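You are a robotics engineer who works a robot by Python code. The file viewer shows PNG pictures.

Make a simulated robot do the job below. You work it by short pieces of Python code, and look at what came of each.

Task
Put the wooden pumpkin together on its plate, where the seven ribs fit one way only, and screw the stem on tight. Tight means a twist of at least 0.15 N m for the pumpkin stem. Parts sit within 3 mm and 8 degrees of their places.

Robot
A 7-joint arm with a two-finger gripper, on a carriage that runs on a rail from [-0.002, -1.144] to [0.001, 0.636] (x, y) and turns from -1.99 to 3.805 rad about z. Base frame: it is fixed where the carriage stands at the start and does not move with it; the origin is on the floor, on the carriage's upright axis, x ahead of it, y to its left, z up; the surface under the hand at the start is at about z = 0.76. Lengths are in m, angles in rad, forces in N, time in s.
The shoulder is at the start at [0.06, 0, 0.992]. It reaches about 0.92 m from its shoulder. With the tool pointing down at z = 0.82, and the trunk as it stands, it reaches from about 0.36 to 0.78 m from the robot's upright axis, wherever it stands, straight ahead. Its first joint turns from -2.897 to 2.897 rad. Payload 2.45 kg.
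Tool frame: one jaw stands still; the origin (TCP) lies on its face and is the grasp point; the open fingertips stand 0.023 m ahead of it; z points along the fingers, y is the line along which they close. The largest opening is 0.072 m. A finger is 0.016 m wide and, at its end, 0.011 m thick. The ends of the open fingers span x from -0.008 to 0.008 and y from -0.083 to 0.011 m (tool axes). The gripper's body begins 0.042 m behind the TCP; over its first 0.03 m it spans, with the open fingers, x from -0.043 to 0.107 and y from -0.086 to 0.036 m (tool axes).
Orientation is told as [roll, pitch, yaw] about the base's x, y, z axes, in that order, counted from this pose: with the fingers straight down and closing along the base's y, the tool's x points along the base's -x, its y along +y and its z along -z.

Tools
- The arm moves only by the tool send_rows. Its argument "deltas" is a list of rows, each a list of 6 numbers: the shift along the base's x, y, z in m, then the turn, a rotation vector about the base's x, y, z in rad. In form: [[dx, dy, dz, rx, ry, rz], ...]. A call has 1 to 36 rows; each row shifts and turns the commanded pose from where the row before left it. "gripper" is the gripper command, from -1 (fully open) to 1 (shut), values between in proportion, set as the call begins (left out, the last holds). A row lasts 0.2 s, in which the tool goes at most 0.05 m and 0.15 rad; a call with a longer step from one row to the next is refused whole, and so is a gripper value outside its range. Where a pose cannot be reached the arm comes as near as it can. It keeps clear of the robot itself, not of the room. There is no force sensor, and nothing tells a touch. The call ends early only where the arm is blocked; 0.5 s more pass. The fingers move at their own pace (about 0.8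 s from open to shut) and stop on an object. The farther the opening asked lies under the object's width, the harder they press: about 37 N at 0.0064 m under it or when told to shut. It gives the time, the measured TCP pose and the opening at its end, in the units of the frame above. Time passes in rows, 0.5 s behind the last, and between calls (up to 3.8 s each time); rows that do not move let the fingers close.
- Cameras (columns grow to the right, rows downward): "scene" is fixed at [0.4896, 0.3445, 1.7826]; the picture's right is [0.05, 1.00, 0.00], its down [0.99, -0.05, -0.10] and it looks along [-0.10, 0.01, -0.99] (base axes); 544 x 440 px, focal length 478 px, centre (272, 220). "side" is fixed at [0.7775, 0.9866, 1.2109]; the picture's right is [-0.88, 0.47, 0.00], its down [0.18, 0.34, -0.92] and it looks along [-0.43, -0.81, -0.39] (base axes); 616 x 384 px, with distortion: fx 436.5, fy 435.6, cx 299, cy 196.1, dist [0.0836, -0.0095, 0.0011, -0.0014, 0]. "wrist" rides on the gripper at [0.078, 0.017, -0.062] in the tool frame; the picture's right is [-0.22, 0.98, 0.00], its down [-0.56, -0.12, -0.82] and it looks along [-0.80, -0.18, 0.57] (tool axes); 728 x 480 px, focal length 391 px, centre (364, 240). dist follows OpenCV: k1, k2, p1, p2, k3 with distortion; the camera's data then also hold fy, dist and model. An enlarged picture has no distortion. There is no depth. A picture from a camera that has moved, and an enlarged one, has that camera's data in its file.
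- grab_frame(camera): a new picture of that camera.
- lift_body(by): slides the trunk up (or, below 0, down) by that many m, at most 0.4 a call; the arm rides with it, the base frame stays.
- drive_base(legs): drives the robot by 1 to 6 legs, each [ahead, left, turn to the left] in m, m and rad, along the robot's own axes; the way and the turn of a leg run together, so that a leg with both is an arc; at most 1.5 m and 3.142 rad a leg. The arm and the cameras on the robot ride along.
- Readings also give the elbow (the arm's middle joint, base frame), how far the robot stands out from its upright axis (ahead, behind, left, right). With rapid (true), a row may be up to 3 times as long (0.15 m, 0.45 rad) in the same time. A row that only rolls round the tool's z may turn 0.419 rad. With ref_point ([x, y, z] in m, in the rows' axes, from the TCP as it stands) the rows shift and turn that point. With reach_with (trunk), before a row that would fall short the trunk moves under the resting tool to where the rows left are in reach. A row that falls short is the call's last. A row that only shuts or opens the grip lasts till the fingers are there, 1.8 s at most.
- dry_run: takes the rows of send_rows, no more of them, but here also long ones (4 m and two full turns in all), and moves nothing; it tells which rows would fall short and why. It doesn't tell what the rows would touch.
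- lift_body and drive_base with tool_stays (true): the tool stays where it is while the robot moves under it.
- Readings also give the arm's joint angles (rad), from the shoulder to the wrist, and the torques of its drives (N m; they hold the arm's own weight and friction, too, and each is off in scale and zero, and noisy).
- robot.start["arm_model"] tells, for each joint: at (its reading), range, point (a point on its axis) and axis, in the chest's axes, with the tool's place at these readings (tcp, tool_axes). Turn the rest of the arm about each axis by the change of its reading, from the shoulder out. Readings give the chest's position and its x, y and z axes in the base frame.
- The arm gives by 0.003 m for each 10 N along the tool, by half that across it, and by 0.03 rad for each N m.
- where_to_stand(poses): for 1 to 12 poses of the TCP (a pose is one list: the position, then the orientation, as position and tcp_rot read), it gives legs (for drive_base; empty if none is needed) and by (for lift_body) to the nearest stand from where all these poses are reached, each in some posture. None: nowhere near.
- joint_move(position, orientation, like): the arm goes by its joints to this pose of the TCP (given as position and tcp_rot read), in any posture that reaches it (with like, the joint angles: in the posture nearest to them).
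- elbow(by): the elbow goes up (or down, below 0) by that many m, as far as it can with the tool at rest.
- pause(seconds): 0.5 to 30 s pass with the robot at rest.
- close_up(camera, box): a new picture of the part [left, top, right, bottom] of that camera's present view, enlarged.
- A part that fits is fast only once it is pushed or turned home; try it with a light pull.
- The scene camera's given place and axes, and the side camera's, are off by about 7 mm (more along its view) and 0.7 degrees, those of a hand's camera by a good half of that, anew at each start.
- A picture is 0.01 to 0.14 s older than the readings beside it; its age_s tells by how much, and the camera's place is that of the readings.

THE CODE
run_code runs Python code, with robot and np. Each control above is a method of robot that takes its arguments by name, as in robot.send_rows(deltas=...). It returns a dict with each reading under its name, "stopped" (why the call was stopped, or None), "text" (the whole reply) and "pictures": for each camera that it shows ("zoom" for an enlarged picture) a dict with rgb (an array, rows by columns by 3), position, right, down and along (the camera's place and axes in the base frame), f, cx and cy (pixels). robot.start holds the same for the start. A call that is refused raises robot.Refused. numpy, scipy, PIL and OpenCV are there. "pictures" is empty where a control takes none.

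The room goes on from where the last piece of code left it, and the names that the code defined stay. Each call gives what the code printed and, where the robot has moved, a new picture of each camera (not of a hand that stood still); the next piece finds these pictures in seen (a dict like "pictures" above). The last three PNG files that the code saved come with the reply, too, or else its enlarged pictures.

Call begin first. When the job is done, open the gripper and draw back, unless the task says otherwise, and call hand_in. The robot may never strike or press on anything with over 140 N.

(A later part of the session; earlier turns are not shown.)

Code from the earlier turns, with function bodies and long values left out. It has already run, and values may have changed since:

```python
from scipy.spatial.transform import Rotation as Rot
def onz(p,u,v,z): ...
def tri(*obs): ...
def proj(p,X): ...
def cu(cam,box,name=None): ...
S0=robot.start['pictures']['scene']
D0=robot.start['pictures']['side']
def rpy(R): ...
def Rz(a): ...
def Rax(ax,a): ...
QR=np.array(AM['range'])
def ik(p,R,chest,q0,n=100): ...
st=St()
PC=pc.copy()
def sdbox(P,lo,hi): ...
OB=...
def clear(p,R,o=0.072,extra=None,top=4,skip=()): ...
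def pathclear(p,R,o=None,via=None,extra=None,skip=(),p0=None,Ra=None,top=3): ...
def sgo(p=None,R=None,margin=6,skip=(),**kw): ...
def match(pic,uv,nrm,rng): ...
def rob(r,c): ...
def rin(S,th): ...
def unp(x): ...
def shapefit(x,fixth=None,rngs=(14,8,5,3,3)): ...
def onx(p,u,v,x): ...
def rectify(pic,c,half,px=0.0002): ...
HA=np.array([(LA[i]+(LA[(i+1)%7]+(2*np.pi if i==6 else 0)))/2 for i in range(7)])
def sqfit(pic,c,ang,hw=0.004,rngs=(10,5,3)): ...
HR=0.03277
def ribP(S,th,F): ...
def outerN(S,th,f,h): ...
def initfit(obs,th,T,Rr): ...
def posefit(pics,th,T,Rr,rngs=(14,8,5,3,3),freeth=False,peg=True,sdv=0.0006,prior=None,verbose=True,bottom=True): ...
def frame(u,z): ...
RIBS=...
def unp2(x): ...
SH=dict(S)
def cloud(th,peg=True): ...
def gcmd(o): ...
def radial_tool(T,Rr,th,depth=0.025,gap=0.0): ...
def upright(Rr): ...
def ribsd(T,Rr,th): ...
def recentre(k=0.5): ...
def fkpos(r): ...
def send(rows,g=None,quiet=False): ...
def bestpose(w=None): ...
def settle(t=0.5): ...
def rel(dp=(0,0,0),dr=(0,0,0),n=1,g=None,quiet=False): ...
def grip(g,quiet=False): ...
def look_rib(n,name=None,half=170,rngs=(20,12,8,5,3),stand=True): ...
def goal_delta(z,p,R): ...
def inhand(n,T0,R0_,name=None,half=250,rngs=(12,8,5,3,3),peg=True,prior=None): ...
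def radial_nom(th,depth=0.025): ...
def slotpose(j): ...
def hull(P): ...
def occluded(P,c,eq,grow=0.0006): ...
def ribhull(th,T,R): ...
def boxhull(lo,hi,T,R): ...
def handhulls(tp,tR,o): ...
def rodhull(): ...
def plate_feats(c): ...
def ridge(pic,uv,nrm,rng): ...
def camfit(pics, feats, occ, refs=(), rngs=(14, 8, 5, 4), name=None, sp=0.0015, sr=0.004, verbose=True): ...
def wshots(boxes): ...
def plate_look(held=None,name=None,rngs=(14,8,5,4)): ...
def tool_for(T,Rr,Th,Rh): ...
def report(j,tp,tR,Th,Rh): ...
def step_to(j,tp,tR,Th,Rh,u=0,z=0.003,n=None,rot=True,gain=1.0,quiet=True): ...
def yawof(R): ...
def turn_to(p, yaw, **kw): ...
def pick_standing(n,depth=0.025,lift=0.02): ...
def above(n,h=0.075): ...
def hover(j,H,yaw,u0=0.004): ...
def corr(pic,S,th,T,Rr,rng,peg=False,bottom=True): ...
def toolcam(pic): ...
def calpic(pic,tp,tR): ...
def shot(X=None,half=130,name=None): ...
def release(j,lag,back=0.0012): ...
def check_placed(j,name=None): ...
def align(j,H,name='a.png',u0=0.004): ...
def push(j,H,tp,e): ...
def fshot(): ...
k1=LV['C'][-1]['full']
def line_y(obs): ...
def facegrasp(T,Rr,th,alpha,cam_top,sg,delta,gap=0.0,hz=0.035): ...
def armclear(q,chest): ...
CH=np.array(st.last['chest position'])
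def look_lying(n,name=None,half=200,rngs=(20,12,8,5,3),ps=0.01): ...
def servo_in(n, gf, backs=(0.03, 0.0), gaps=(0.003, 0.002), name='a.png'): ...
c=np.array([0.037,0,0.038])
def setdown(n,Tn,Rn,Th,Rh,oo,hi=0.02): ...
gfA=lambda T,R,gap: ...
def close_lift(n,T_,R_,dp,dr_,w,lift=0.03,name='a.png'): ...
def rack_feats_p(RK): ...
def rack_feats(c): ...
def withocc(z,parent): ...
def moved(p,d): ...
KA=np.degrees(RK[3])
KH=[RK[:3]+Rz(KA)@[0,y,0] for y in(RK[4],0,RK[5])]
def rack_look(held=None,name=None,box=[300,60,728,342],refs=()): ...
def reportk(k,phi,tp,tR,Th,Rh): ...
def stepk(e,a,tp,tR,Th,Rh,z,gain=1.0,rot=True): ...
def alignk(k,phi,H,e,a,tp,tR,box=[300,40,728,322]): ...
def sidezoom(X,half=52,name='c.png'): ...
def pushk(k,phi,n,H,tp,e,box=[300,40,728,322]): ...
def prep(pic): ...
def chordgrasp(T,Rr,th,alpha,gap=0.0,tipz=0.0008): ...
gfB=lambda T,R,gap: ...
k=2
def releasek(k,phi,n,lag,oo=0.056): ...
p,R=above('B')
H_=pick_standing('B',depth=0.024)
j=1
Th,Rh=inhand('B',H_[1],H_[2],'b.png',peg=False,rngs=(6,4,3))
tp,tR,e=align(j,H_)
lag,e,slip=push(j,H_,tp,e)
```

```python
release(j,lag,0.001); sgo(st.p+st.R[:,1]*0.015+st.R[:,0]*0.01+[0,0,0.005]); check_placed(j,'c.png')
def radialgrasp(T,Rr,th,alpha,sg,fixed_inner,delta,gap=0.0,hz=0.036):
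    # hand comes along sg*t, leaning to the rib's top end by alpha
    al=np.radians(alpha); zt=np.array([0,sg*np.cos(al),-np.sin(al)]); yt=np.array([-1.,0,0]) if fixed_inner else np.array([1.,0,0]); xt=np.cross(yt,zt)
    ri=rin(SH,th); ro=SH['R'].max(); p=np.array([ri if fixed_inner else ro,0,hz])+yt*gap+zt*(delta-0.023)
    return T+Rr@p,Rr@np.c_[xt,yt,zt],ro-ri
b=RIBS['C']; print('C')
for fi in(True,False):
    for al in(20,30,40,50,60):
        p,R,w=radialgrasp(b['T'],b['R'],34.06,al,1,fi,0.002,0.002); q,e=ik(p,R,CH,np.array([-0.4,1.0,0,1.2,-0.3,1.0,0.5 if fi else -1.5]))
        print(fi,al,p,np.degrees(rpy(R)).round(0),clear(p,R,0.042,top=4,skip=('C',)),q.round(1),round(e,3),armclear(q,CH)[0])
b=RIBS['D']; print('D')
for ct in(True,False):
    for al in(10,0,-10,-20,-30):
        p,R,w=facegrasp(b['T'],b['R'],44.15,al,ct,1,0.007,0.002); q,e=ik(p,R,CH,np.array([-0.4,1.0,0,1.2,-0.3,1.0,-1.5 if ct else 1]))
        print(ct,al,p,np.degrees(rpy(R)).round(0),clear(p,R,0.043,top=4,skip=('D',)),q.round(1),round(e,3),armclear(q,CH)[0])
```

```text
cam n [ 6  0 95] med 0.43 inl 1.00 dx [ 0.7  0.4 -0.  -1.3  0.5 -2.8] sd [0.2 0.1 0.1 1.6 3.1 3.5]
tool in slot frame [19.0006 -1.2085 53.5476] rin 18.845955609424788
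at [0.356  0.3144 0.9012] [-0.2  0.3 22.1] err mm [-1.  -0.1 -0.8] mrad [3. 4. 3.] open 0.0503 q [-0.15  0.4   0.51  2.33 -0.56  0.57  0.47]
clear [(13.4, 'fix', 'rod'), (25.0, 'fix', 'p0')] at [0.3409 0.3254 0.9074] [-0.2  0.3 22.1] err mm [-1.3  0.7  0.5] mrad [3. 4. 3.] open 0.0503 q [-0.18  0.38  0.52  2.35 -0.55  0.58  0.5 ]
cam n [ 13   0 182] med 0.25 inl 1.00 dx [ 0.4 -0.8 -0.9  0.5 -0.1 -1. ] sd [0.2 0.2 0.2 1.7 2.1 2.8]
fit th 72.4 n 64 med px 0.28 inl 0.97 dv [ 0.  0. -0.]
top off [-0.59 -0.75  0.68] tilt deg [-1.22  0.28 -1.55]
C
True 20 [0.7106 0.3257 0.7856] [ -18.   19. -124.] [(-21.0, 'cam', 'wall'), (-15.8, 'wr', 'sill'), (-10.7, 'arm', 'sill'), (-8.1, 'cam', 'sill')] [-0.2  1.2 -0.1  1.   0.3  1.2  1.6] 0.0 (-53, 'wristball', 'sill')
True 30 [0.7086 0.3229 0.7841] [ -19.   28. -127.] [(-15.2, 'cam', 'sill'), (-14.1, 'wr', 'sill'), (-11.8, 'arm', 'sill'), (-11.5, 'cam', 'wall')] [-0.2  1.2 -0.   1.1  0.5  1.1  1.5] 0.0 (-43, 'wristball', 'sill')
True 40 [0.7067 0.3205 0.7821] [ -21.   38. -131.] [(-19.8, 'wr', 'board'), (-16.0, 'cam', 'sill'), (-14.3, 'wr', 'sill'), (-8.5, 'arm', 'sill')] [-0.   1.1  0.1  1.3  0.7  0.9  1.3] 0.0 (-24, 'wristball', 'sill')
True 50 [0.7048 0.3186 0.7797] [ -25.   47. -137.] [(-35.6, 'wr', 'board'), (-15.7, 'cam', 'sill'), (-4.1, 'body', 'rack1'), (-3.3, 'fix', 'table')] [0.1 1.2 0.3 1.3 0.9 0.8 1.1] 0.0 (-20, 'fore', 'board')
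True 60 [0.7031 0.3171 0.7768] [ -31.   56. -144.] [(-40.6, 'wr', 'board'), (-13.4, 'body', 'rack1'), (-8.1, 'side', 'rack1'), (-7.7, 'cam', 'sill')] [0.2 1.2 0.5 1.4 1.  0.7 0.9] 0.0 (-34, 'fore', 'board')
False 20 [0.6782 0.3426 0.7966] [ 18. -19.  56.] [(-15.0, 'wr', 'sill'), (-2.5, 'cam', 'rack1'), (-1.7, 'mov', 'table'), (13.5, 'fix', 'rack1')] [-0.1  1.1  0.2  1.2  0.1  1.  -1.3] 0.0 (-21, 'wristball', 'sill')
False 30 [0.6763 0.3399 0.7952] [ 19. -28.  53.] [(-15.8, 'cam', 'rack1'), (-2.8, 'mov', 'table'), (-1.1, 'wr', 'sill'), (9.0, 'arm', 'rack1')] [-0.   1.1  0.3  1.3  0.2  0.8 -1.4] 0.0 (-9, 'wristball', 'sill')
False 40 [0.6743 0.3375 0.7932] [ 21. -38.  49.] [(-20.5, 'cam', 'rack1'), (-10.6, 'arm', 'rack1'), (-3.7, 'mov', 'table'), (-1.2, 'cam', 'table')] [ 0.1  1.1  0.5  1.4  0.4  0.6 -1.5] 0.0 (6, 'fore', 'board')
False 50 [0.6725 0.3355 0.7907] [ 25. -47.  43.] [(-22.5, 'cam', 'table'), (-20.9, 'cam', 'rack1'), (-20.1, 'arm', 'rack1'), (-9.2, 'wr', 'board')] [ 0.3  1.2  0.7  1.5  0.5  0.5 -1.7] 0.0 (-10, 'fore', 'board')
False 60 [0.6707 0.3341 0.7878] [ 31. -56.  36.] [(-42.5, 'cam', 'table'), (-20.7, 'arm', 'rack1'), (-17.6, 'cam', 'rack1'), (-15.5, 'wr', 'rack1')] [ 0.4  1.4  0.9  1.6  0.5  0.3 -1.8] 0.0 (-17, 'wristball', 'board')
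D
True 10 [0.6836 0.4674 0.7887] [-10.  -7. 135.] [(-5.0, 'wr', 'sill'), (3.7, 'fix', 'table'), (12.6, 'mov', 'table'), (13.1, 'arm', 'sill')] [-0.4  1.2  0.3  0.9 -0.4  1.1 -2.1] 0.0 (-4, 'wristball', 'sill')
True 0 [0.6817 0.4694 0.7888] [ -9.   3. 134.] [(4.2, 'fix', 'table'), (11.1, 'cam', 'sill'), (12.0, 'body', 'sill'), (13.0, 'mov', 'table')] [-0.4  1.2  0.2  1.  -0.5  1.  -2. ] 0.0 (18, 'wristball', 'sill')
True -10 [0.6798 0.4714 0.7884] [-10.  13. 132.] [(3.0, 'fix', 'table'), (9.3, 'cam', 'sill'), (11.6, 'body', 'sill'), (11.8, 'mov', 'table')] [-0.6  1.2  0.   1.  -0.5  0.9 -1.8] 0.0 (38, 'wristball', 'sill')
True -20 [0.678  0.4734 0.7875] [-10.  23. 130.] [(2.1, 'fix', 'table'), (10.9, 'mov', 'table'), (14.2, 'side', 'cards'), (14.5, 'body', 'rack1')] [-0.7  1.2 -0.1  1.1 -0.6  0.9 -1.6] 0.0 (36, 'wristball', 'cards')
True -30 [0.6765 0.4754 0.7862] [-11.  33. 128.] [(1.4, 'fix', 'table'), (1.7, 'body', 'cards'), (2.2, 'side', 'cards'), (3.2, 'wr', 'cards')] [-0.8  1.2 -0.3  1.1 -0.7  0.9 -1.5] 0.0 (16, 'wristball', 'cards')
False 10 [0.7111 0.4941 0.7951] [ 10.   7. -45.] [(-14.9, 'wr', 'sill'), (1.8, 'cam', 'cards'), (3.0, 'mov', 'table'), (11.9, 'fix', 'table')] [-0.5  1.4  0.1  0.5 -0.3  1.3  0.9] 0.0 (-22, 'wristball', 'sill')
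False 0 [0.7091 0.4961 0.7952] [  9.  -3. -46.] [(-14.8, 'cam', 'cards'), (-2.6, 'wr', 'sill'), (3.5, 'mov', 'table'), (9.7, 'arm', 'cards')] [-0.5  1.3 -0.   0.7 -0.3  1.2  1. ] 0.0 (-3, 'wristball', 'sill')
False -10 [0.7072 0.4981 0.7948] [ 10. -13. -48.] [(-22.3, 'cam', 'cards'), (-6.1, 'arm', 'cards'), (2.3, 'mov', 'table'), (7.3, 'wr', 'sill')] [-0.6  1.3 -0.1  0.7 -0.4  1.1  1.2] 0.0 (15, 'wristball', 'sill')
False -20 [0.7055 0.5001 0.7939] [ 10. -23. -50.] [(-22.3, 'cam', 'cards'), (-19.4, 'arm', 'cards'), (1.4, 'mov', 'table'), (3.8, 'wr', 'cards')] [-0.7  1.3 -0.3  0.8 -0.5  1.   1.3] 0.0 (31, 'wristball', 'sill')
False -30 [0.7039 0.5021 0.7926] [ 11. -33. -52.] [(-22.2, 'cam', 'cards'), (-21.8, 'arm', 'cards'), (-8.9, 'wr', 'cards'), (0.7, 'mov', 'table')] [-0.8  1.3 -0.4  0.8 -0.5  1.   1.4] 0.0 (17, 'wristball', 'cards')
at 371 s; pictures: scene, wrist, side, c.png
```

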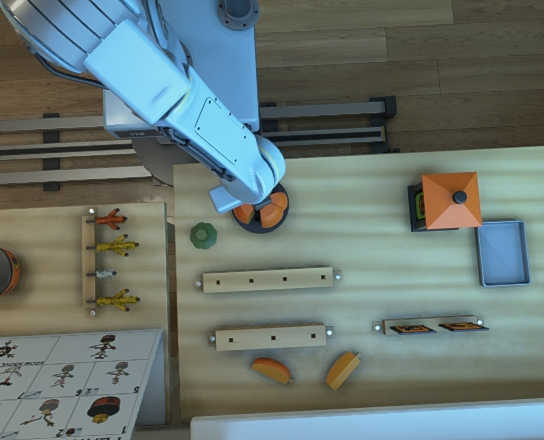

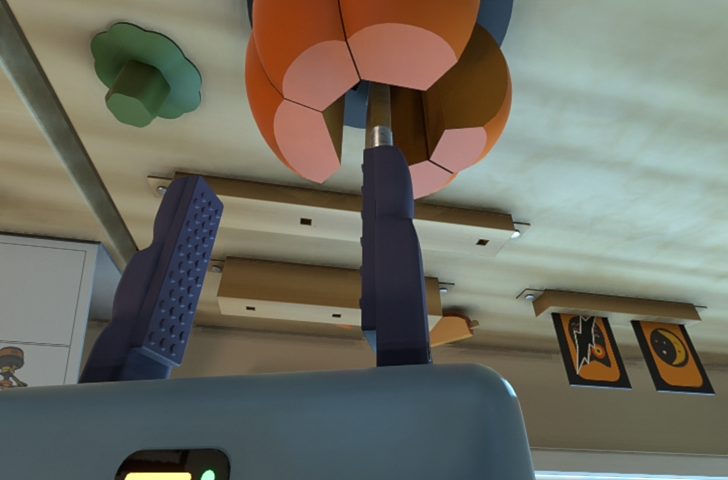

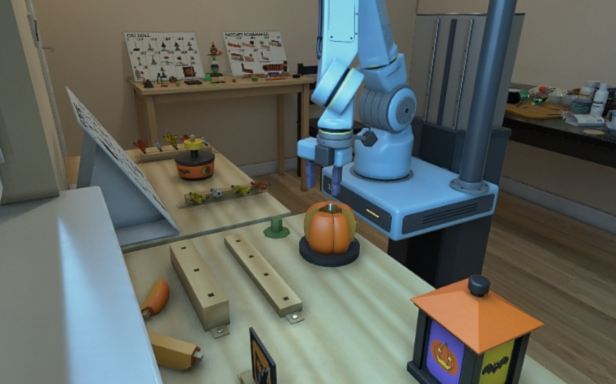

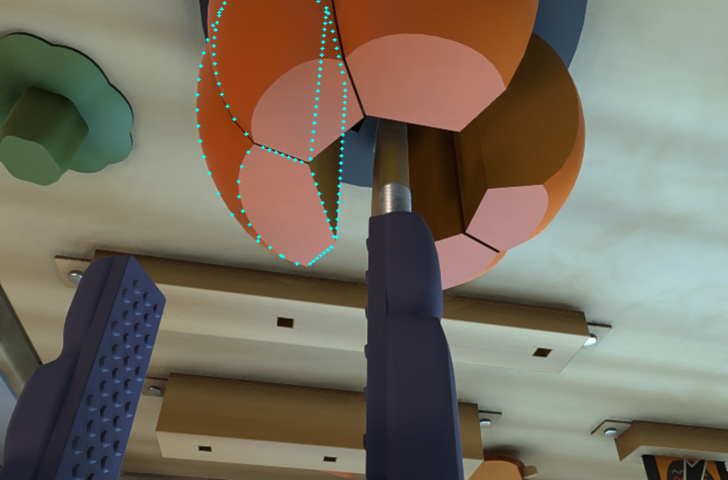

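```python
def chord2(T,Rr,th,alpha,beta,cam_top=True,gap=0.0,tipz=0.0015,o=0.045):
    h=Rr[:,2]*[1,1,0]; h/=np.linalg.norm(h); al=np.radians(alpha); up=Rax(h,beta)@np.array([0,0,1.])
    zt=-np.cos(al)*up-np.sin(al)*h; xt=(np.cos(al)*h-np.sin(al)*up)*(1 if cam_top else -1); yt=np.cross(zt,xt); R=np.c_[xt,yt,zt]
    F=np.array([[f,hh,s,0] for s in(0,1) for f in np.linspace(-1,1,21) for hh in(0.46,)]); P=ribP(SH,th,F)@Rr.T+T; d=P@yt
    Ef,Em=P[d.argmax()],P[d.argmin()]; mid=0.5*(Ef+Em); low=(cloud(th)@Rr.T+T)[:,2].min()
    p=mid+yt*((Ef-mid)@yt+gap); G=np.array([[a,b_,0.023] for a in(-0.008,0.008) for b_ in(0.011,-o-0.011)])@R.T+p
    p=p+zt*((low+tipz-G[:,2].min())/zt[2])
    return p,R,d.max()-d.min(),(R.T@(Ef-p)*1e3).round(1),(R.T@(Em-p)*1e3).round(1)
b=RIBS['C']; print((cloud(34.06)@b['R'].T+b['T'])[:,2].min())
for be in(-8,-4,0,4,8):
    for al in(8,14,20):
        p,R,w,e1,e2=chord2(b['T'],b['R'],34.06,al,be,True,0.002,o=0.042); q,e=ik(p,R,CH,np.array([-0.4,1.0,0,1.2,-0.3,1.0,-1.0]))
        print(be,al,p,R[:,2].round(2),round(w,4),e1,e2,clear(p,R,0.042,top=3,skip=('C','table')),armclear(q,CH)[0],clear(p-R[:,2]*0.03,R,0.042,top=1,skip=('C','table')))
```

```text
0.7611555950466529
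-8 8 [0.6773 0.3486 0.7937] [-0.06  0.19 -0.98] 0.0349 [ 0.3 -2.  19.8] [ -0.3 -36.9  15.7] [(-10.4, 'wr', 'sill'), (12.8, 'fix', 'rack1'), (17.9, 'cam', 'rack1')] (-10, 'wristball', 'sill') [(-2.0, 'body', 'sill')]
-8 14 [0.6764 0.3468 0.794 ] [-0.01  0.28 -0.96] 0.0349 [ 0.5 -2.  20.5] [ -0.5 -36.9  16.5] [(-3.2, 'wr', 'sill'), (5.9, 'cam', 'rack1'), (12.5, 'fix', 'rack1')] (-4, 'wristball', 'sill') [(-1.8, 'body', 'sill')]
-8 20 [0.6754 0.345  0.7941] [ 0.04  0.36 -0.93] 0.0349 [ 0.7 -2.  21.1] [ -0.7 -36.9  17.2] [(-5.7, 'cam', 'rack1'), (4.4, 'wr', 'sill'), (11.1, 'fix', 'rack1')] (3, 'wristball', 'sill') [(-0.1, 'body', 'sill')]
-4 8 [0.6759 0.3496 0.7902] [ 0.    0.16 -0.99] 0.0351 [ 0.2 -2.  17.9] [ -0.2 -37.1  14.6] [(-1.2, 'wr', 'sill'), (12.1, 'fix', 'rack1'), (14.7, 'cam', 'rack1')] (-1, 'wristball', 'sill') [(-2.9, 'body', 'sill')]
-4 14 [0.6751 0.3479 0.7905] [ 0.05  0.25 -0.97] 0.0351 [ 0.4 -2.  18.6] [ -0.4 -37.1  15.3] [(2.7, 'cam', 'rack1'), (6.1, 'wr', 'sill'), (10.4, 'fix', 'rack1')] (6, 'wristball', 'sill') [(-2.7, 'body', 'sill')]
-4 20 [0.6742 0.3462 0.7906] [ 0.1   0.33 -0.94] 0.0351 [ 0.6 -2.  19.2] [ -0.6 -37.1  16.1] [(-9.4, 'cam', 'rack1'), (8.7, 'fix', 'rack1'), (13.4, 'wr', 'sill')] (13, 'wristball', 'sill') [(-1.4, 'body', 'sill')]
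0 8 [0.675  0.3504 0.7865] [ 0.06  0.12 -0.99] 0.0352 [ 0.1 -2.  14.3] [ -0.1 -37.2  13.5] [(7.8, 'wr', 'sill'), (9.8, 'fix', 'rack1'), (11.3, 'cam', 'rack1')] (8, 'wristball', 'sill') [(-3.9, 'body', 'sill')]
0 14 [0.6742 0.349  0.7869] [ 0.11  0.21 -0.97] 0.0352 [ 0.1 -2.  15. ] [ -0.1 -37.2  14.2] [(-0.8, 'cam', 'rack1'), (8.1, 'fix', 'rack1'), (14.9, 'wr', 'sill')] (16, 'wristball', 'sill') [(-4.5, 'body', 'sill')]
0 20 [0.6735 0.3476 0.787 ] [ 0.16  0.3  -0.94] 0.0352 [ 0.1 -2.  15.6] [ -0.1 -37.2  14.7] [(-11.3, 'cam', 'rack1'), (6.1, 'fix', 'rack1'), (11.7, 'body', 'rack1')] (23, 'wristball', 'sill') [(-3.3, 'body', 'sill')]
4 8 [0.6738 0.3506 0.7873] [ 0.13  0.09 -0.99] 0.0353 [ 0.  -2.  16.9] [ -0.  -37.3  16.9] [(7.5, 'fix', 'rack1'), (10.9, 'cam', 'rack1'), (16.6, 'body', 'rack1')] (20, 'wristball', 'sill') [(-7.6, 'body', 'sill')]
4 14 [0.6729 0.3489 0.7876] [ 0.17  0.18 -0.97] 0.0353 [ 0.  -2.  17.6] [ -0.  -37.3  17.6] [(-0.8, 'cam', 'rack1'), (5.4, 'fix', 'rack1'), (13.5, 'body', 'rack1')] (27, 'wristball', 'sill') [(-1.9, 'body', 'sill')]
4 20 [0.6719 0.3472 0.7877] [ 0.22  0.27 -0.94] 0.0353 [ 0.  -2.  18.3] [ -0.  -37.3  18.3] [(-10.5, 'cam', 'rack1'), (3.4, 'fix', 'rack1'), (9.8, 'body', 'rack1')] (35, 'wristball', 'sill') [(3.3, 'body', 'sill')]
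8 8 [0.6724 0.3508 0.7878] [ 0.19  0.06 -0.98] 0.0352 [-0.  -2.  19.4] [  0.  -37.2  20.2] [(4.8, 'fix', 'rack1'), (10.9, 'cam', 'rack1'), (13.4, 'body', 'sill')] (31, 'wristball', 'sill') [(-0.5, 'body', 'sill')]
8 14 [0.6713 0.3489 0.7882] [ 0.23  0.15 -0.96] 0.0352 [-0.1 -2.  20.2] [  0.1 -37.2  21. ] [(-0.2, 'cam', 'rack1'), (2.7, 'fix', 'rack1'), (11.4, 'body', 'rack1')] (39, 'wristball', 'sill') [(2.7, 'fix', 'rack1')]
8 20 [0.6702 0.3468 0.7883] [ 0.27  0.24 -0.93] 0.0352 [-0.1 -2.  21. ] [  0.1 -37.2  21.7] [(-9.8, 'cam', 'rack1'), (0.5, 'fix', 'rack1'), (7.7, 'body', 'rack1')] (46, 'wristball', 'sill') [(0.5, 'fix', 'rack1')]
at 371 s; pictures: none, as the robot has not moved
```

```python
b=RIBS['D']
for al in(-8,-12,-16):
    gfD=lambda T,R,gap:facegrasp(T,R,44.15,al,True,1,0.007,gap)
    p,R,w=gfD(b['T'],b['R'],0.004); h=b['R'][:,2]*[1,1,0]; h/=np.linalg.norm(h)
    print(al,'slide',pathclear(p,R,0.052,p0=p-h*0.052+[0,0,0.003],Ra=R,top=5),'\n   down',pathclear(p-h*0.052+[0,0,0.003],R,0.052,p0=p-h*0.052+[0,0,0.13],Ra=R,top=4))
print(onz(k1,*proj(k1,[0.6,0.55,0.76])[0],0.76))
for uv in[(372,320),(383,320),(383,335),(483,316),(392,328),(435,330)]: print(uv,onz(S0,*uv,0.775)+[0,0.007,0])
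print('card top',tri((S0,392,330),(D0,251,327)))
```

```text
-8 slide [(-1.8, 'body', 'cards'), (-1.1, 'side', 'cards'), (2.9, 'fix', 'table'), (3.2, 'fix', 'D'), (8.2, 'cam', 'sill')] 
   down [(-7.9, 'body', 'cards'), (-7.2, 'side', 'cards'), (5.7, 'mov', 'cards'), (5.9, 'fix', 'table')]
-12 slide [(-5.2, 'body', 'cards'), (-4.7, 'side', 'cards'), (2.4, 'fix', 'table'), (3.3, 'fix', 'D'), (8.1, 'mov', 'cards')] 
   down [(-10.9, 'body', 'cards'), (-9.6, 'side', 'cards'), (2.3, 'mov', 'cards'), (5.4, 'fix', 'table')]
-16 slide [(-8.4, 'body', 'cards'), (-8.0, 'side', 'cards'), (2.1, 'fix', 'table'), (3.5, 'fix', 'D'), (4.3, 'mov', 'cards')] 
   down [(-13.2, 'body', 'cards'), (-8.7, 'side', 'cards'), (-0.6, 'mov', 'cards'), (5.1, 'fix', 'table')]
[0.6  0.55 0.76]
(372, 320) [0.6027 0.5535 0.775 ]
(383, 320) [0.6038 0.5763 0.775 ]
(383, 335) [0.6343 0.574  0.775 ]
(483, 316) [0.6062 0.7844 0.775 ]
(392, 328) [0.621  0.5937 0.775 ]
(435, 330) [0.6296 0.6823 0.775 ]
card top (array([0.6189, 0.5677, 0.8473]), [0.0038, 0.0038])
at 371 s; pictures: none, as the robot has not moved
```

```python
s1=cu('scene',[360,295,450,368],'a.png'); s2=cu('side',[225,315,335,384],'b.png'); print(s1['f'],s2['f'])
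```

```text
2879.3 2465.9
at 371 s; pictures: a.png, b.png
```

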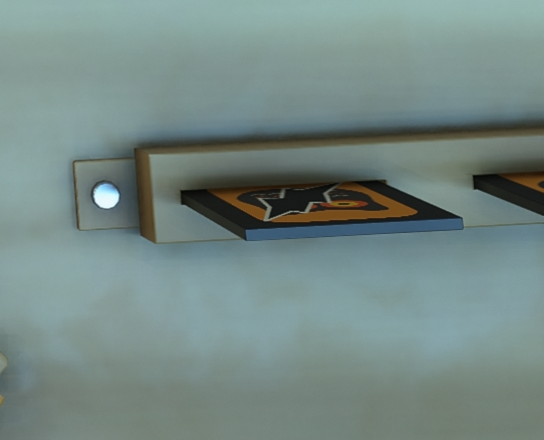

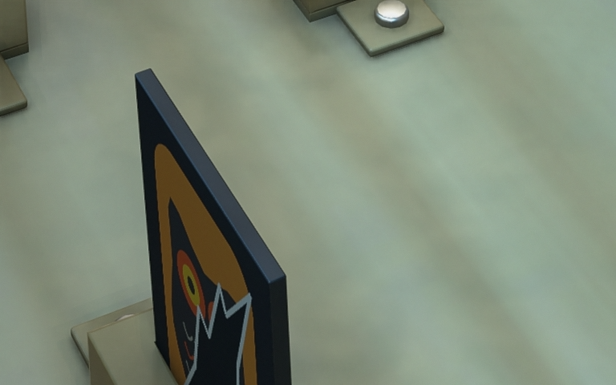

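```python
print(tri((s1,246,229),(s2,151,68)),tri((s1,247,240),(s2,135,73)),tri((s1,464,229),(s2,268,283)),onz(s1,148,154,0.775),onz(s1,157,242,0.775))
OB['cards']=lambda P:np.minimum(sdbox(P,[0.616,0.586,0.75],[0.630,0.79,0.848]),sdbox(P,[0.603,0.570,0.75],[0.642,0.80,0.778]))
for al in(-8,-12,-16):
    gfD=lambda T,R,gap:facegrasp(T,R,44.15,al,True,1,0.007,gap)
    p,R,w=gfD(b['T'],b['R'],0.004)
    print(al,'slide',pathclear(p,R,0.052,p0=p-h*0.052+[0,0,0.003],Ra=R,top=5),'\n   down',pathclear(p-h*0.052+[0,0,0.003],R,0.052,p0=p-h*0.052+[0,0,0.13],Ra=R,top=5))
    q,e=ik(p-h*0.052,R,CH,np.array([-0.4,1.0,0.3,1.2,-0.5,1.0,-1.8])); print(q.round(2),armclear(q,CH))
```

```text
(array([0.6232, 0.581 , 0.8591]), [0.0032, 0.0032]) (array([0.6267, 0.581 , 0.8591]), [0.0033, 0.0033]) (array([0.6268, 0.6495, 0.8587]), [0.0034, 0.0034]) [0.6051 0.5722 0.775 ] [0.6349 0.573  0.775 ]
-8 slide [(2.9, 'fix', 'table'), (3.2, 'fix', 'D'), (8.2, 'cam', 'sill'), (11.5, 'body', 'sill'), (13.1, 'mov', 'D')] 
   down [(5.9, 'fix', 'table'), (10.4, 'fix', 'D'), (16.1, 'mov', 'D'), (16.2, 'mov', 'table'), (25.2, 'cam', 'D')]
[-0.57  1.13  0.13  1.11 -0.65  0.88 -1.66] [(64, 'wristball', 'cards'), (70, 'wristball', 'sill')]
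-12 slide [(2.4, 'fix', 'table'), (3.3, 'fix', 'D'), (12.8, 'mov', 'table'), (12.9, 'cam', 'sill'), (13.1, 'mov', 'D')] 
   down [(5.4, 'fix', 'table'), (10.3, 'fix', 'D'), (15.8, 'mov', 'table'), (16.1, 'mov', 'D'), (24.3, 'body', 'cards')]
[-0.61  1.13  0.07  1.12 -0.68  0.87 -1.6 ] [(57, 'wristball', 'cards'), (72, 'fore', 'cards')]
-16 slide [(2.1, 'fix', 'table'), (3.5, 'fix', 'D'), (12.4, 'mov', 'table'), (13.1, 'mov', 'D'), (14.0, 'body', 'rack1')] 
   down [(5.1, 'fix', 'table'), (10.7, 'fix', 'D'), (15.4, 'mov', 'table'), (16.0, 'mov', 'D'), (18.8, 'body', 'cards')]
[-0.66  1.13  0.01  1.12 -0.72  0.88 -1.54] [(52, 'wristball', 'cards'), (67, 'fore', 'cards')]
at 371 s; pictures: none, as the robot has not moved
```

```python
OB['cards']=lambda P:np.minimum(sdbox(P,[0.618,0.584,0.75],[0.631,0.79,0.862]),sdbox(P,[0.603,0.570,0.75],[0.642,0.80,0.778]))
gfD=lambda T,R,gap:facegrasp(T,R,44.15,-12,True,1,0.0065,gap)
p,R,w=gfD(b['T'],b['R'],0.004)
sgo(st.p+[0,0,0.04],quiet=True); turn_to([0.52,0.45,0.94],132,g=gcmd(0.052),quiet=True)
sgo(p-h*0.055+[0,0,0.13],R); sgo(p-h*0.055+[0,0,0.05],R)
z,T_,R_=look_lying('D',half=200); p,R,w=gfD(T_,R_,0.004); dp,dr_=goal_delta(z,p-h*0.052+[0,0,0.004],R); print(dp*1e3,dr_*1e3)
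sgo(st.p+dp,Rot.from_rotvec(dr_).as_matrix()@st.R,margin=4,v=0.015)
z,T_,R_=look_lying('D','a.png',half=220); p,R,w=gfD(T_,R_,0.004); dp,dr_=goal_delta(z,p,R); print(dp*1e3,dr_*1e3,pathclear(p,R,top=5))
```

```text
clear [(42.7, 'mov', 'sill'), (58.4, 'body', 'sill')] at [0.6399 0.5106 0.9201] [ -9.3  15.2 132. ] err mm [-0.   0.3  1.7] mrad [-7.  4.  4.] open 0.0518 q [-0.39  1.02  0.61  1.06 -1.25  1.33 -1.61]
clear [(24.1, 'side', 'cards'), (25.0, 'fix', 'D')] at [0.6395 0.5103 0.8384] [ -9.3  15.2 131.8] err mm [-0.3  0.   0. ] mrad [-7.  4.  2.] open 0.0518 q [-0.38  1.13  0.61  1.1  -1.31  1.19 -1.47]
fit th 44.1 n 44 med px 0.26 inl 0.89 dv [ 0.  0. -0.]
moved mm [-1.  -0.7 -0.2] deg [-0.4  0.2  0. ]
[  0.9575  -2.9356 -45.834 ] [ 0.5247 -0.425  -1.4387]
clear [(7.1, 'fix', 'table'), (12.0, 'fix', 'D')] at [0.6406 0.5079 0.7913] [ -9.3  15.2 131.8] err mm [-0.1  0.5 -1.3] mrad [-8.  4.  3.] open 0.0518 q [-0.39  1.2   0.59  1.11 -1.33  1.12 -1.41]
fit th 44.1 n 51 med px 0.34 inl 0.96 dv [ 0.  0. -0.]
moved mm [-1.  -1.  -0.5] deg [-0.8  0.7  0. ]
[ 36.1164 -38.3679  -3.4435] [-6.7273  6.8671 -2.6657] [(3.0, 'fix', 'table'), (4.7, 'fix', 'D'), (11.3, 'mov', 'D'), (12.2, 'mov', 'table'), (12.5, 'cam', 'sill')]
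at 381 s; pictures: scene, wrist, side, a.png
```

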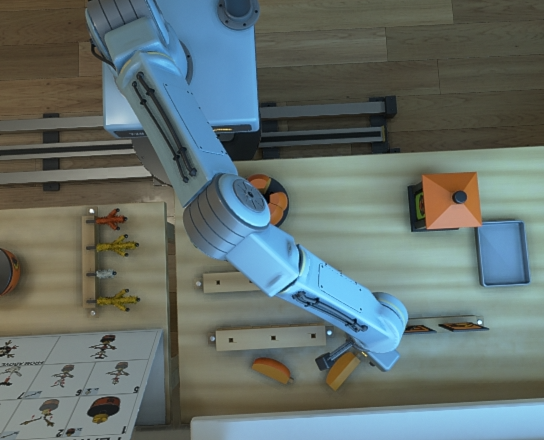

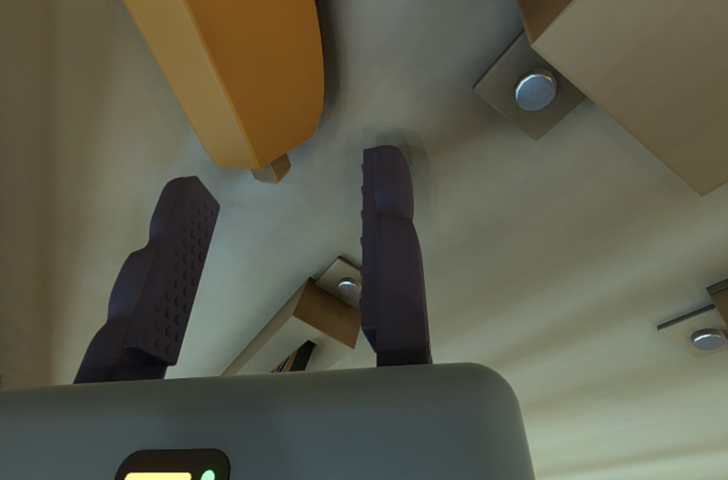

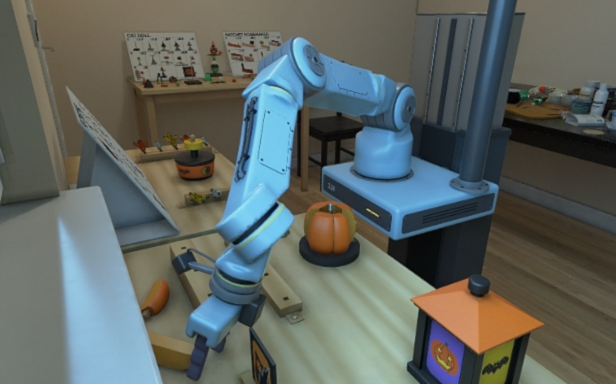

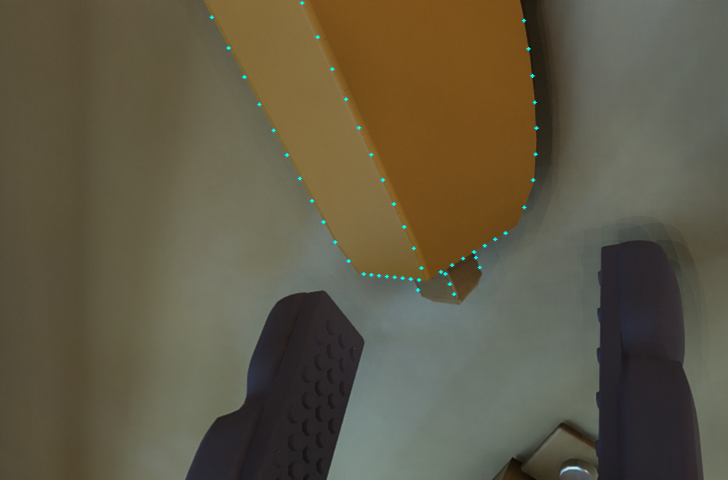

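```python
rel(dp*0.55+[0,0,-0.0005],dr_*0.5,n=4)
z,T_,R_=look_lying('D',half=240); p,R,w=gfD(T_,R_,0.003); dp,dr_=goal_delta(z,p,R); print(dp*1e3,dr_*1e3)
rel(dp,dr_*0.5,n=3)
z,T_,R_=look_lying('D','a.png',half=250,rngs=(12,8,5,3)); p,R,w=gfD(T_,R_,0.0); dp,dr_=goal_delta(z,p,R); print(dp*1e3,dr_*1e3,clear(z['tp'],z['tR'],0.052,top=6))
```

```text
at [0.6606 0.4854 0.7899] [ -9.3  15.2 131.8] err mm [ 0.1 -1.1  0.3] mrad [-4.  1.  4.] open 0.0518 q [-0.35  1.21  0.58  1.09 -1.31  1.1  -1.46]
fit th 44.1 n 71 med px 0.21 inl 0.94 dv [ 0.  0. -0.]
moved mm [-0.1 -1.4 -0.5] deg [-0.4  0.4 -0. ]
[ 17.9591 -16.3418  -1.5105] [-0.1234  1.8858 -2.669 ]
at [0.6782 0.4703 0.7884] [ -9.3  15.2 131.8] err mm [-0.3  0.6  0.1] mrad [-4. -0.  6.] open 0.0518 q [-0.32  1.23  0.58  1.04 -1.3   1.11 -1.52]
fit th 44.1 n 108 med px 0.29 inl 0.93 dv [ 0.  0. -0.]
moved mm [-0.8 -1.4 -0.7] deg [-0.6  0.3 -0.1]
[1.3318 1.913  0.3307] [-1.9443  1.0392 -4.3672] [(2.9, 'fix', 'table'), (3.5, 'fix', 'D'), (11.5, 'cam', 'sill'), (12.7, 'mov', 'table'), (13.2, 'mov', 'D'), (13.8, 'body', 'sill')]
at 385 s; pictures: scene, wrist, side, a.png
```

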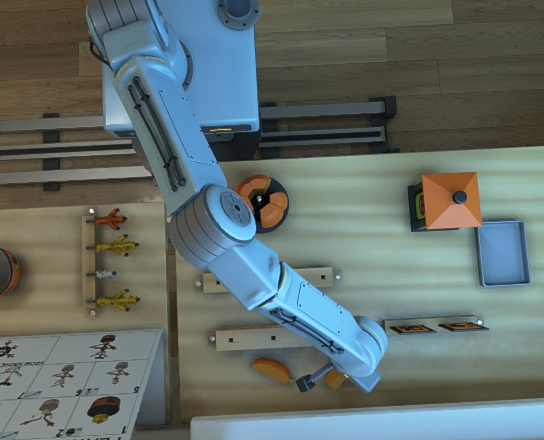

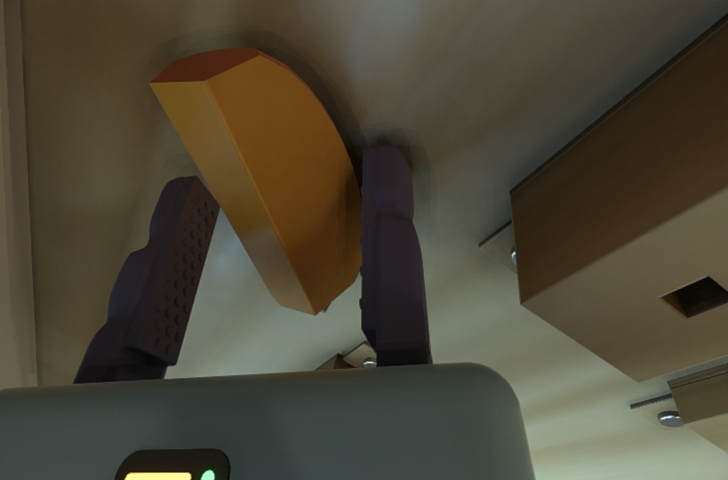

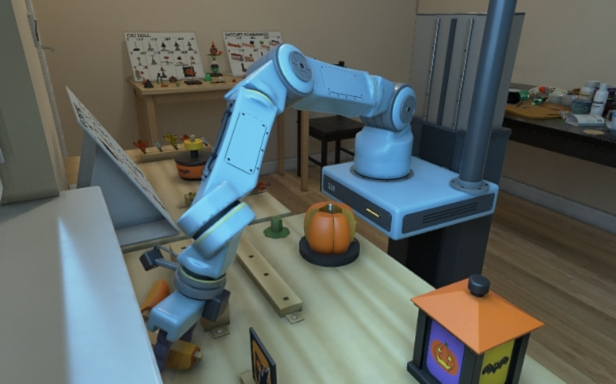

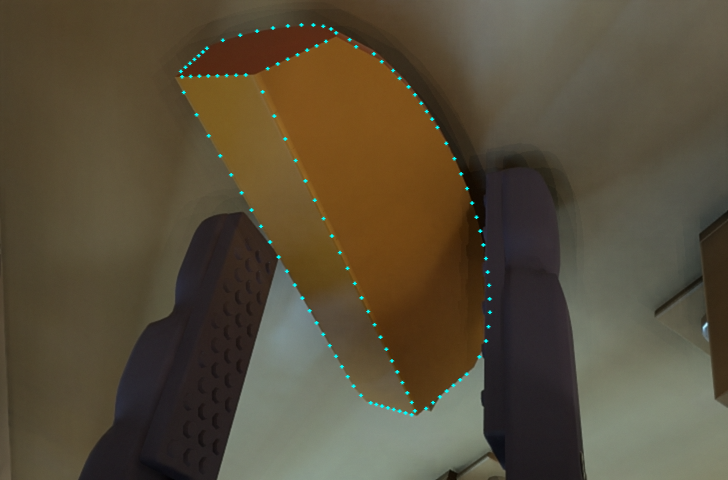

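```python
Th,Rh=close_lift('D',T_,R_,dp,dr_,w,lift=0.004)
sgo(st.p-h*0.04+[0,0,0.003],v=0.012,margin=2.5); sgo(st.p+[-0.005,0,0.06],v=0.02,margin=4)
cD=RIBS['D']['T']+RIBS['D']['R']@c; res_=[]
for dyaw in(0,15,30,45):
    for xy in[(0.42,0.46),(0.42,0.48),(0.43,0.50),(0.42,0.52)]:
        Rn=Rz(dyaw)@RIBS['D']['R']; Tn=np.r_[xy,cD[2]]-Rn@c
        p,R=tool_for(Tn,Rn,Th,Rh); c1=clear(p,R,0.05,st.held,top=1,skip=('table',))[0]
        p2,R2,_=facegrasp(Tn,Rn,44.15,27,True,1,0.006,0.002); c2=clear(p2,R2,0.05,top=1,skip=('table',))[0]
        q,e=ik(p,R,CH,np.array(st.last['joint angles'])); q2,e2=ik(p2,R2,CH,q)
        res_.append((min(c1[0],c2[0]),dyaw,xy,c1,c2,armclear(q,CH)[0],armclear(q2,CH)[0],clear(p2,R2,0.05,top=2)))
for r_ in sorted(res_)[::-1][:6]: print(r_)
for al in(22,27):
    Rr=Rz(KA); T=KH[2]-Rr@[HR,0,0]; p,R,w=facegrasp(T,Rr,44.15,al,True,1,0.006); q2,e=ik(p,R,CH,np.array([-0.64,1.,0.15,1.7,-2.25,1.4,-0.9])); print(al,q2.round(2),e,armclear(q2,CH),clear(p,R,0.05,top=2))
```

```text
at [0.68   0.4717 0.7885] [ -9.3  15.2 131.6] err mm [ 0.4  0.  -0.1] mrad [-4.  0.  4.] open 0.0334 q [-0.33  1.23  0.58  1.03 -1.3   1.12 -1.52]
at [0.6789 0.4722 0.792 ] [ -9.2  15.2 131.6] err mm [-0.7  0.5 -0.6] mrad [-4.  1.  3.] open 0.0334 q [-0.33  1.23  0.58  1.03 -1.3   1.12 -1.53]
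fit th 44.2 n 104 med px 0.34 inl 0.96 dv [ 0. -0. -0.]
shift in hand [-0.0837  1.1067  0.4704] [-0.2618 -0.131  -0.3087]
clear [(4.4, 'held', 'table'), (7.8, 'fix', 'table')] at [0.6533 0.5016 0.7949] [ -9.2  15.2 131.6] err mm [ 1.4  1.  -0.7] mrad [-4.  1.  3.] open 0.0334 q [-0.37  1.2   0.59  1.07 -1.32  1.14 -1.46]
clear [(15.1, 'held', 'table'), (18.5, 'fix', 'table')] at [0.6473 0.5008 0.856 ] [ -9.2  15.2 131.6] err mm [-0.2 -0.2  0.6] mrad [-4.  1.  3.] open 0.0334 q [-0.37  1.1   0.6   1.1  -1.28  1.21 -1.52]
(9.4, 45, (0.43, 0.5), (25.0, 'body', 'p4'), (9.4, 'cam', 'rack0'), (37, 'wristball', 'p4'), (77, 'wristball', 'p3'), [(2.9, 'fix', 'table'), (9.4, 'cam', 'rack0')])
(8.8, 0, (0.42, 0.52), (25.4, 'cam', 'p3'), (8.8, 'cam', 'rack0'), (68, 'wristball', 'lantern'), (35, 'wristball', 'p3'), [(2.9, 'fix', 'table'), (8.8, 'cam', 'rack0')])
(8.8, 0, (0.42, 0.48), (25.0, 'body', 'p4'), (8.8, 'cam', 'rack0'), (55, 'wristball', 'p4'), (21, 'wristball', 'p3'), [(2.9, 'fix', 'table'), (8.8, 'cam', 'rack0')])
(8.8, 0, (0.42, 0.46), (16.1, 'cam', 'p3'), (8.8, 'cam', 'rack0'), (43, 'wristball', 'p4'), (17, 'wristball', 'p3'), [(2.9, 'fix', 'table'), (8.8, 'cam', 'rack0')])
(6.7, 0, (0.43, 0.5), (25.0, 'cam', 'p3'), (6.7, 'cam', 'rack0'), (68, 'wristball', 'p4'), (31, 'wristball', 'p3'), [(2.9, 'fix', 'table'), (6.7, 'cam', 'rack0')])
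(5.8, 45, (0.42, 0.52), (32.7, 'wr', 'p4'), (5.8, 'cam', 'rack0'), (47, 'wristball', 'p4'), (82, 'wristball', 'p3'), [(2.9, 'fix', 'table'), (5.8, 'cam', 'rack0')])
22 [-0.7   0.91 -0.26  2.04 -2.86  1.11 -0.1 ] 0.1256911415531294 [(-11, 'wristball', 'p3'), (4, 'fore', 'p3')] [(22.1, 'wr', 'p1'), (22.9, 'wr', 'p3')]
27 [-0.03  0.97  0.61  1.98 -2.86  1.05 -0.92] 0.06093303028957542 [(17, 'wristball', 'p3'), (32, 'fore', 'p3')] [(24.9, 'fix', 'rack1'), (25.1, 'mov', 'rack1')]
at 391 s; pictures: scene, wrist, side, a.png
```

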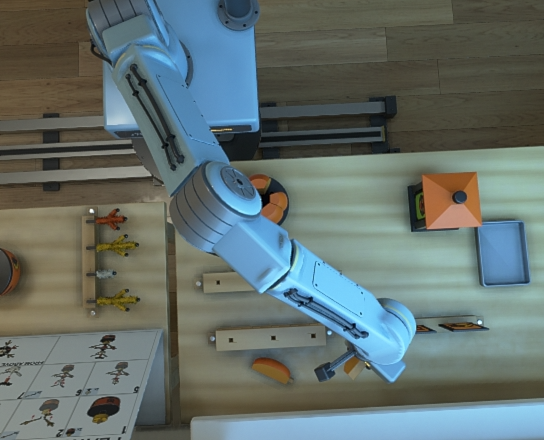

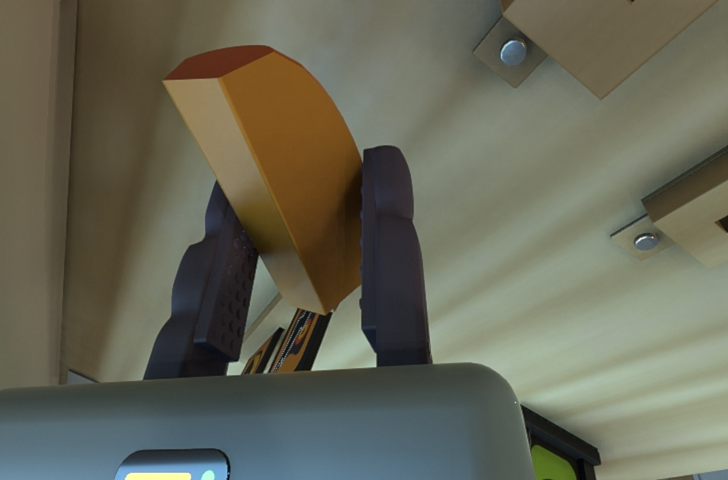

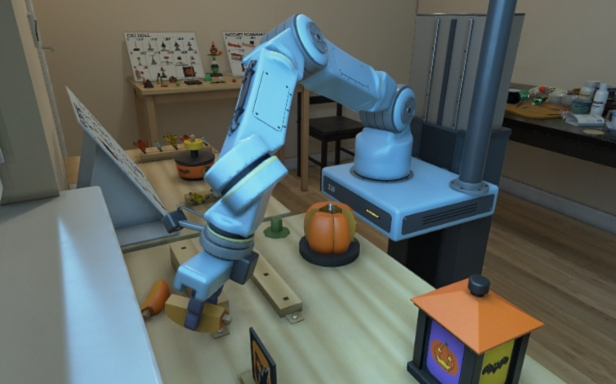

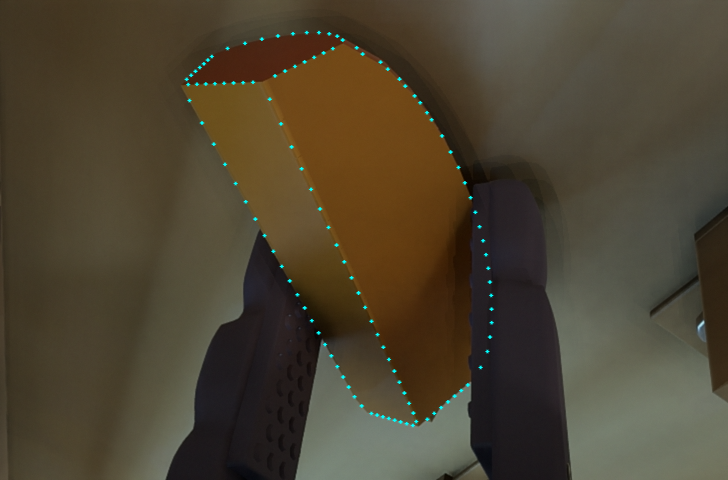

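```python
np.random.seed(1)
def allsols(p,R,ch,n=40):
    sols=[]
    for s in range(n):
        q,e=ik(p,R,ch,np.array([-0.4,0.9,0,1.8,0,0,0])+np.random.randn(7)*[0.3,0.1,0.3,0.2,1.6,1.3,1.8])
        if e<1e-4 and abs(q[2])<0.7: sols.append(q)
    out={}
    for q in sols:
        key=(q[5]>0,q[4]>0,q[6]>0); m=np.min(np.minimum(q-QR[:,0],QR[:,1]-q))
        if key not in out or m>out[key][0]: out[key]=(m,q)
    return list(out.values())
for k,phi in((2,0),(1,0),(0,0),(0,-90),(1,-90)):
    Rr=Rz(phi+KA); T=KH[k]-Rr@[HR,0,0]; p,R,w=facegrasp(T,Rr,44.15,25,True,1,0.006); print(k,phi,clear(p,R,0.05,top=2))
    for m,q in allsols(p,R,CH): print('    ',round(m,2),q.round(2),armclear(q,CH)[0])
```

```text
2 0 [(25.0, 'fix', 'rack1'), (25.2, 'mov', 'rack1')]
     0.0 [-0.17  0.92  0.41  1.97  0.51 -1.05  3.  ] (13, 'wristball', 'p3')
     0.59 [-0.95  1.   -0.65  1.97  0.16 -0.98 -2.26] (13, 'wristball', 'p3')
     0.09 [-0.97  1.02 -0.68  1.97  2.77  0.98  0.4 ] (13, 'wristball', 'p3')
1 0 [(25.0, 'fix', 'C'), (25.0, 'fix', 'rack1')]
     0.13 [-0.45  0.85 -0.18  2.08  2.73  1.09 -0.12] (28, 'wristball', 'p1')
     0.21 [ 0.2   0.99  0.68  2.08  0.42 -1.09  2.79] (28, 'wristball', 'p1')
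     0.48 [-0.78  0.96 -0.62  2.08  0.09 -1.16 -2.24] (28, 'wristball', 'p1')
     0.26 [-0.78  0.96 -0.61  2.08  2.6   1.16  0.26] (28, 'wristball', 'p1')
0 0 [(25.0, 'fix', 'rack1'), (25.0, 'mov', 'rack1')]
     0.42 [-0.32  0.85 -0.25  2.15  0.   -1.21 -2.56] (59, 'wristball', 'stem')
     0.42 [-0.62  0.96 -0.65  2.15 -0.   -1.35 -2.17] (60, 'wristball', 'stem')
     0.0 [ 0.28  0.91  0.52  2.15  0.15 -1.05  3.  ] (59, 'wristball', 'stem')
     0.17 [ 0.22  0.89  0.43  2.15  2.69  1.06 -0.62] (60, 'wristball', 'stem')
0 -90 [(20.7, 'side', 'rack1'), (25.0, 'fix', 'rack1')]
     0.95 [-0.92  1.09 -0.6   1.61 -1.05  1.09 -1.11] (60, 'wristball', 'rack1')
     0.0 [-0.25  1.05  0.46  1.61  2.3  -1.93 -3.  ] (60, 'wristball', 'rack1')
     0.23 [-0.8   1.04 -0.41  1.61  2.55 -1.22  2.77] (60, 'wristball', 'rack1')
1 -90 [(20.7, 'side', 'rack1'), (25.0, 'fix', 'rack1')]
     0.99 [-0.66  1.07 -0.01  1.39 -1.59  1.67 -1.17] (57, 'wristball', 'cards')
     0.12 [-0.31  1.18  0.64  1.39  2.45 -2.25 -2.88] (57, 'wristball', 'cards')
     0.05 [-0.93  1.13 -0.49  1.39  2.82 -1.37  2.67] (57, 'wristball', 'cards')
at 391 s; pictures: none, as the robot has not moved
```

```python
Rn=Rz(40)@RIBS['D']['R']; Tn=np.r_[0.435,0.515,cD[2]]-Rn@c
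p,R=tool_for(Tn,Rn,Th,Rh); sgo(st.p+[-0.03,-0.01,0.04],quiet=True); sgo(p+[0,0,0.09],R)
print(armclear(np.array(st.last['joint angles']),CH),armclear(ik(p,R,CH,np.array(st.last['joint angles']))[0],CH))
setdown('D',Tn,Rn,Th,Rh,0.05)
z,T_,R_=look_lying('D',ps=0.05); RIBS['D']['T'],RIBS['D']['R']=T_,R_; OB['D']=ribsd(T_,R_,44.15); b=RIBS['D']
gfD=lambda T,R,gap:facegrasp(T,R,44.15,22,True,1,0.0065,gap)
p,R,w=gfD(T_,R_,0.004); print(p,np.degrees(rpy(R)),clear(p,R,0.05))
sgo(p-R[:,2]*0.062,R)
z,T_,R_,dp,dr_=servo_in('D',gfD,gaps=(0.004,0.003))
```

```text
clear [(49.1, 'held', 'cards'), (56.4, 'mov', 'cards')] at [0.4251 0.4934 0.8794] [-10.1  15.2 171.7] err mm [-0.9 -0.1  0.4] mrad [-5. -3.  2.] open 0.0334 q [-0.27  0.75  0.79  1.98 -1.46  0.76 -1.31]
[(128, 'wristball', 'p4'), (134, 'wristball', 'p3')] [(48, 'wristball', 'p4'), (56, 'wristball', 'p3')]
clear [(20.0, 'held', 'table'), (23.0, 'fix', 'table')] at [0.4257 0.4932 0.8084] [-10.1  15.2 171.7] err mm [-0.3 -0.2 -0.1] mrad [-5. -3.  2.] open 0.0334 q [-0.34  0.88  0.68  1.99 -1.69  0.69 -1.07]
at [0.4267 0.4928 0.7891] [-10.1  15.2 171.5] err mm [ 0.8 -0.6  1.4] mrad [-5. -3.  0.] open 0.0334 q [-0.36  0.92  0.65  1.98 -1.76  0.68 -1.  ]
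at [0.4118 0.4827 0.8346] [-10.4  15.4 171.5] err mm [ 0.1 -0.9 -0.1] mrad [-0. -6.  1.] open 0.0494 q [-0.31  0.81  0.72  2.05 -1.65  0.7  -1.08]
fit th 44.1 n 74 med px 0.07 inl 1.00 dv [-0. -0. -0.]
moved mm [ 0.   0.4 -0.3] deg [-0.4 -0.2  0.8]
[0.4351 0.4881 0.7875] [ -9.5188 -18.3072 178.0497] [(2.0, 'fix', 'table'), (3.4, 'fix', 'D'), (11.2, 'mov', 'D'), (11.6, 'mov', 'table')]
clear [(25.0, 'fix', 'D'), (25.0, 'mov', 'D')] at [0.4528 0.4769 0.8457] [ -9.5 -18.3 178.1] err mm [-1.2 -0.4  0.1] mrad [-1. -0.  2.] open 0.0494 q [-0.01  1.11  1.05  1.66 -0.99  1.14 -2.19]
fit th 44.1 n 107 med px 0.28 inl 0.93 dv [-0. -0. -0.]
moved mm [ 0.3  0.  -0.1] deg [ 0.3 -0.   0.2]
step [ -8.5   5.5 -30.2] [ 7.  2. -0.]
fit th 44.1 n 120 med px 0.30 inl 0.88 dv [-0.  0. -0.]
moved mm [ 0.3 -0.3 -0.1] deg [0.  0.  0.2]
step [ -9.8   5.9 -28.3] [-7.  4. -1.]
fit th 44.1 n 118 med px 0.29 inl 0.90 dv [-0. -0. -0.]
moved mm [ 0.   0.1 -0.3] deg [0.1 0.2 0. ]
left [0.7 3.2 0.8] [ 4.  5. -4.] clear [(1.6, 'fix', 'table'), (3.0, 'fix', 'D'), (10.9, 'mov', 'table'), (11.2, 'mov', 'D')]
at 405 s; pictures: scene, wrist, side, a.png
```

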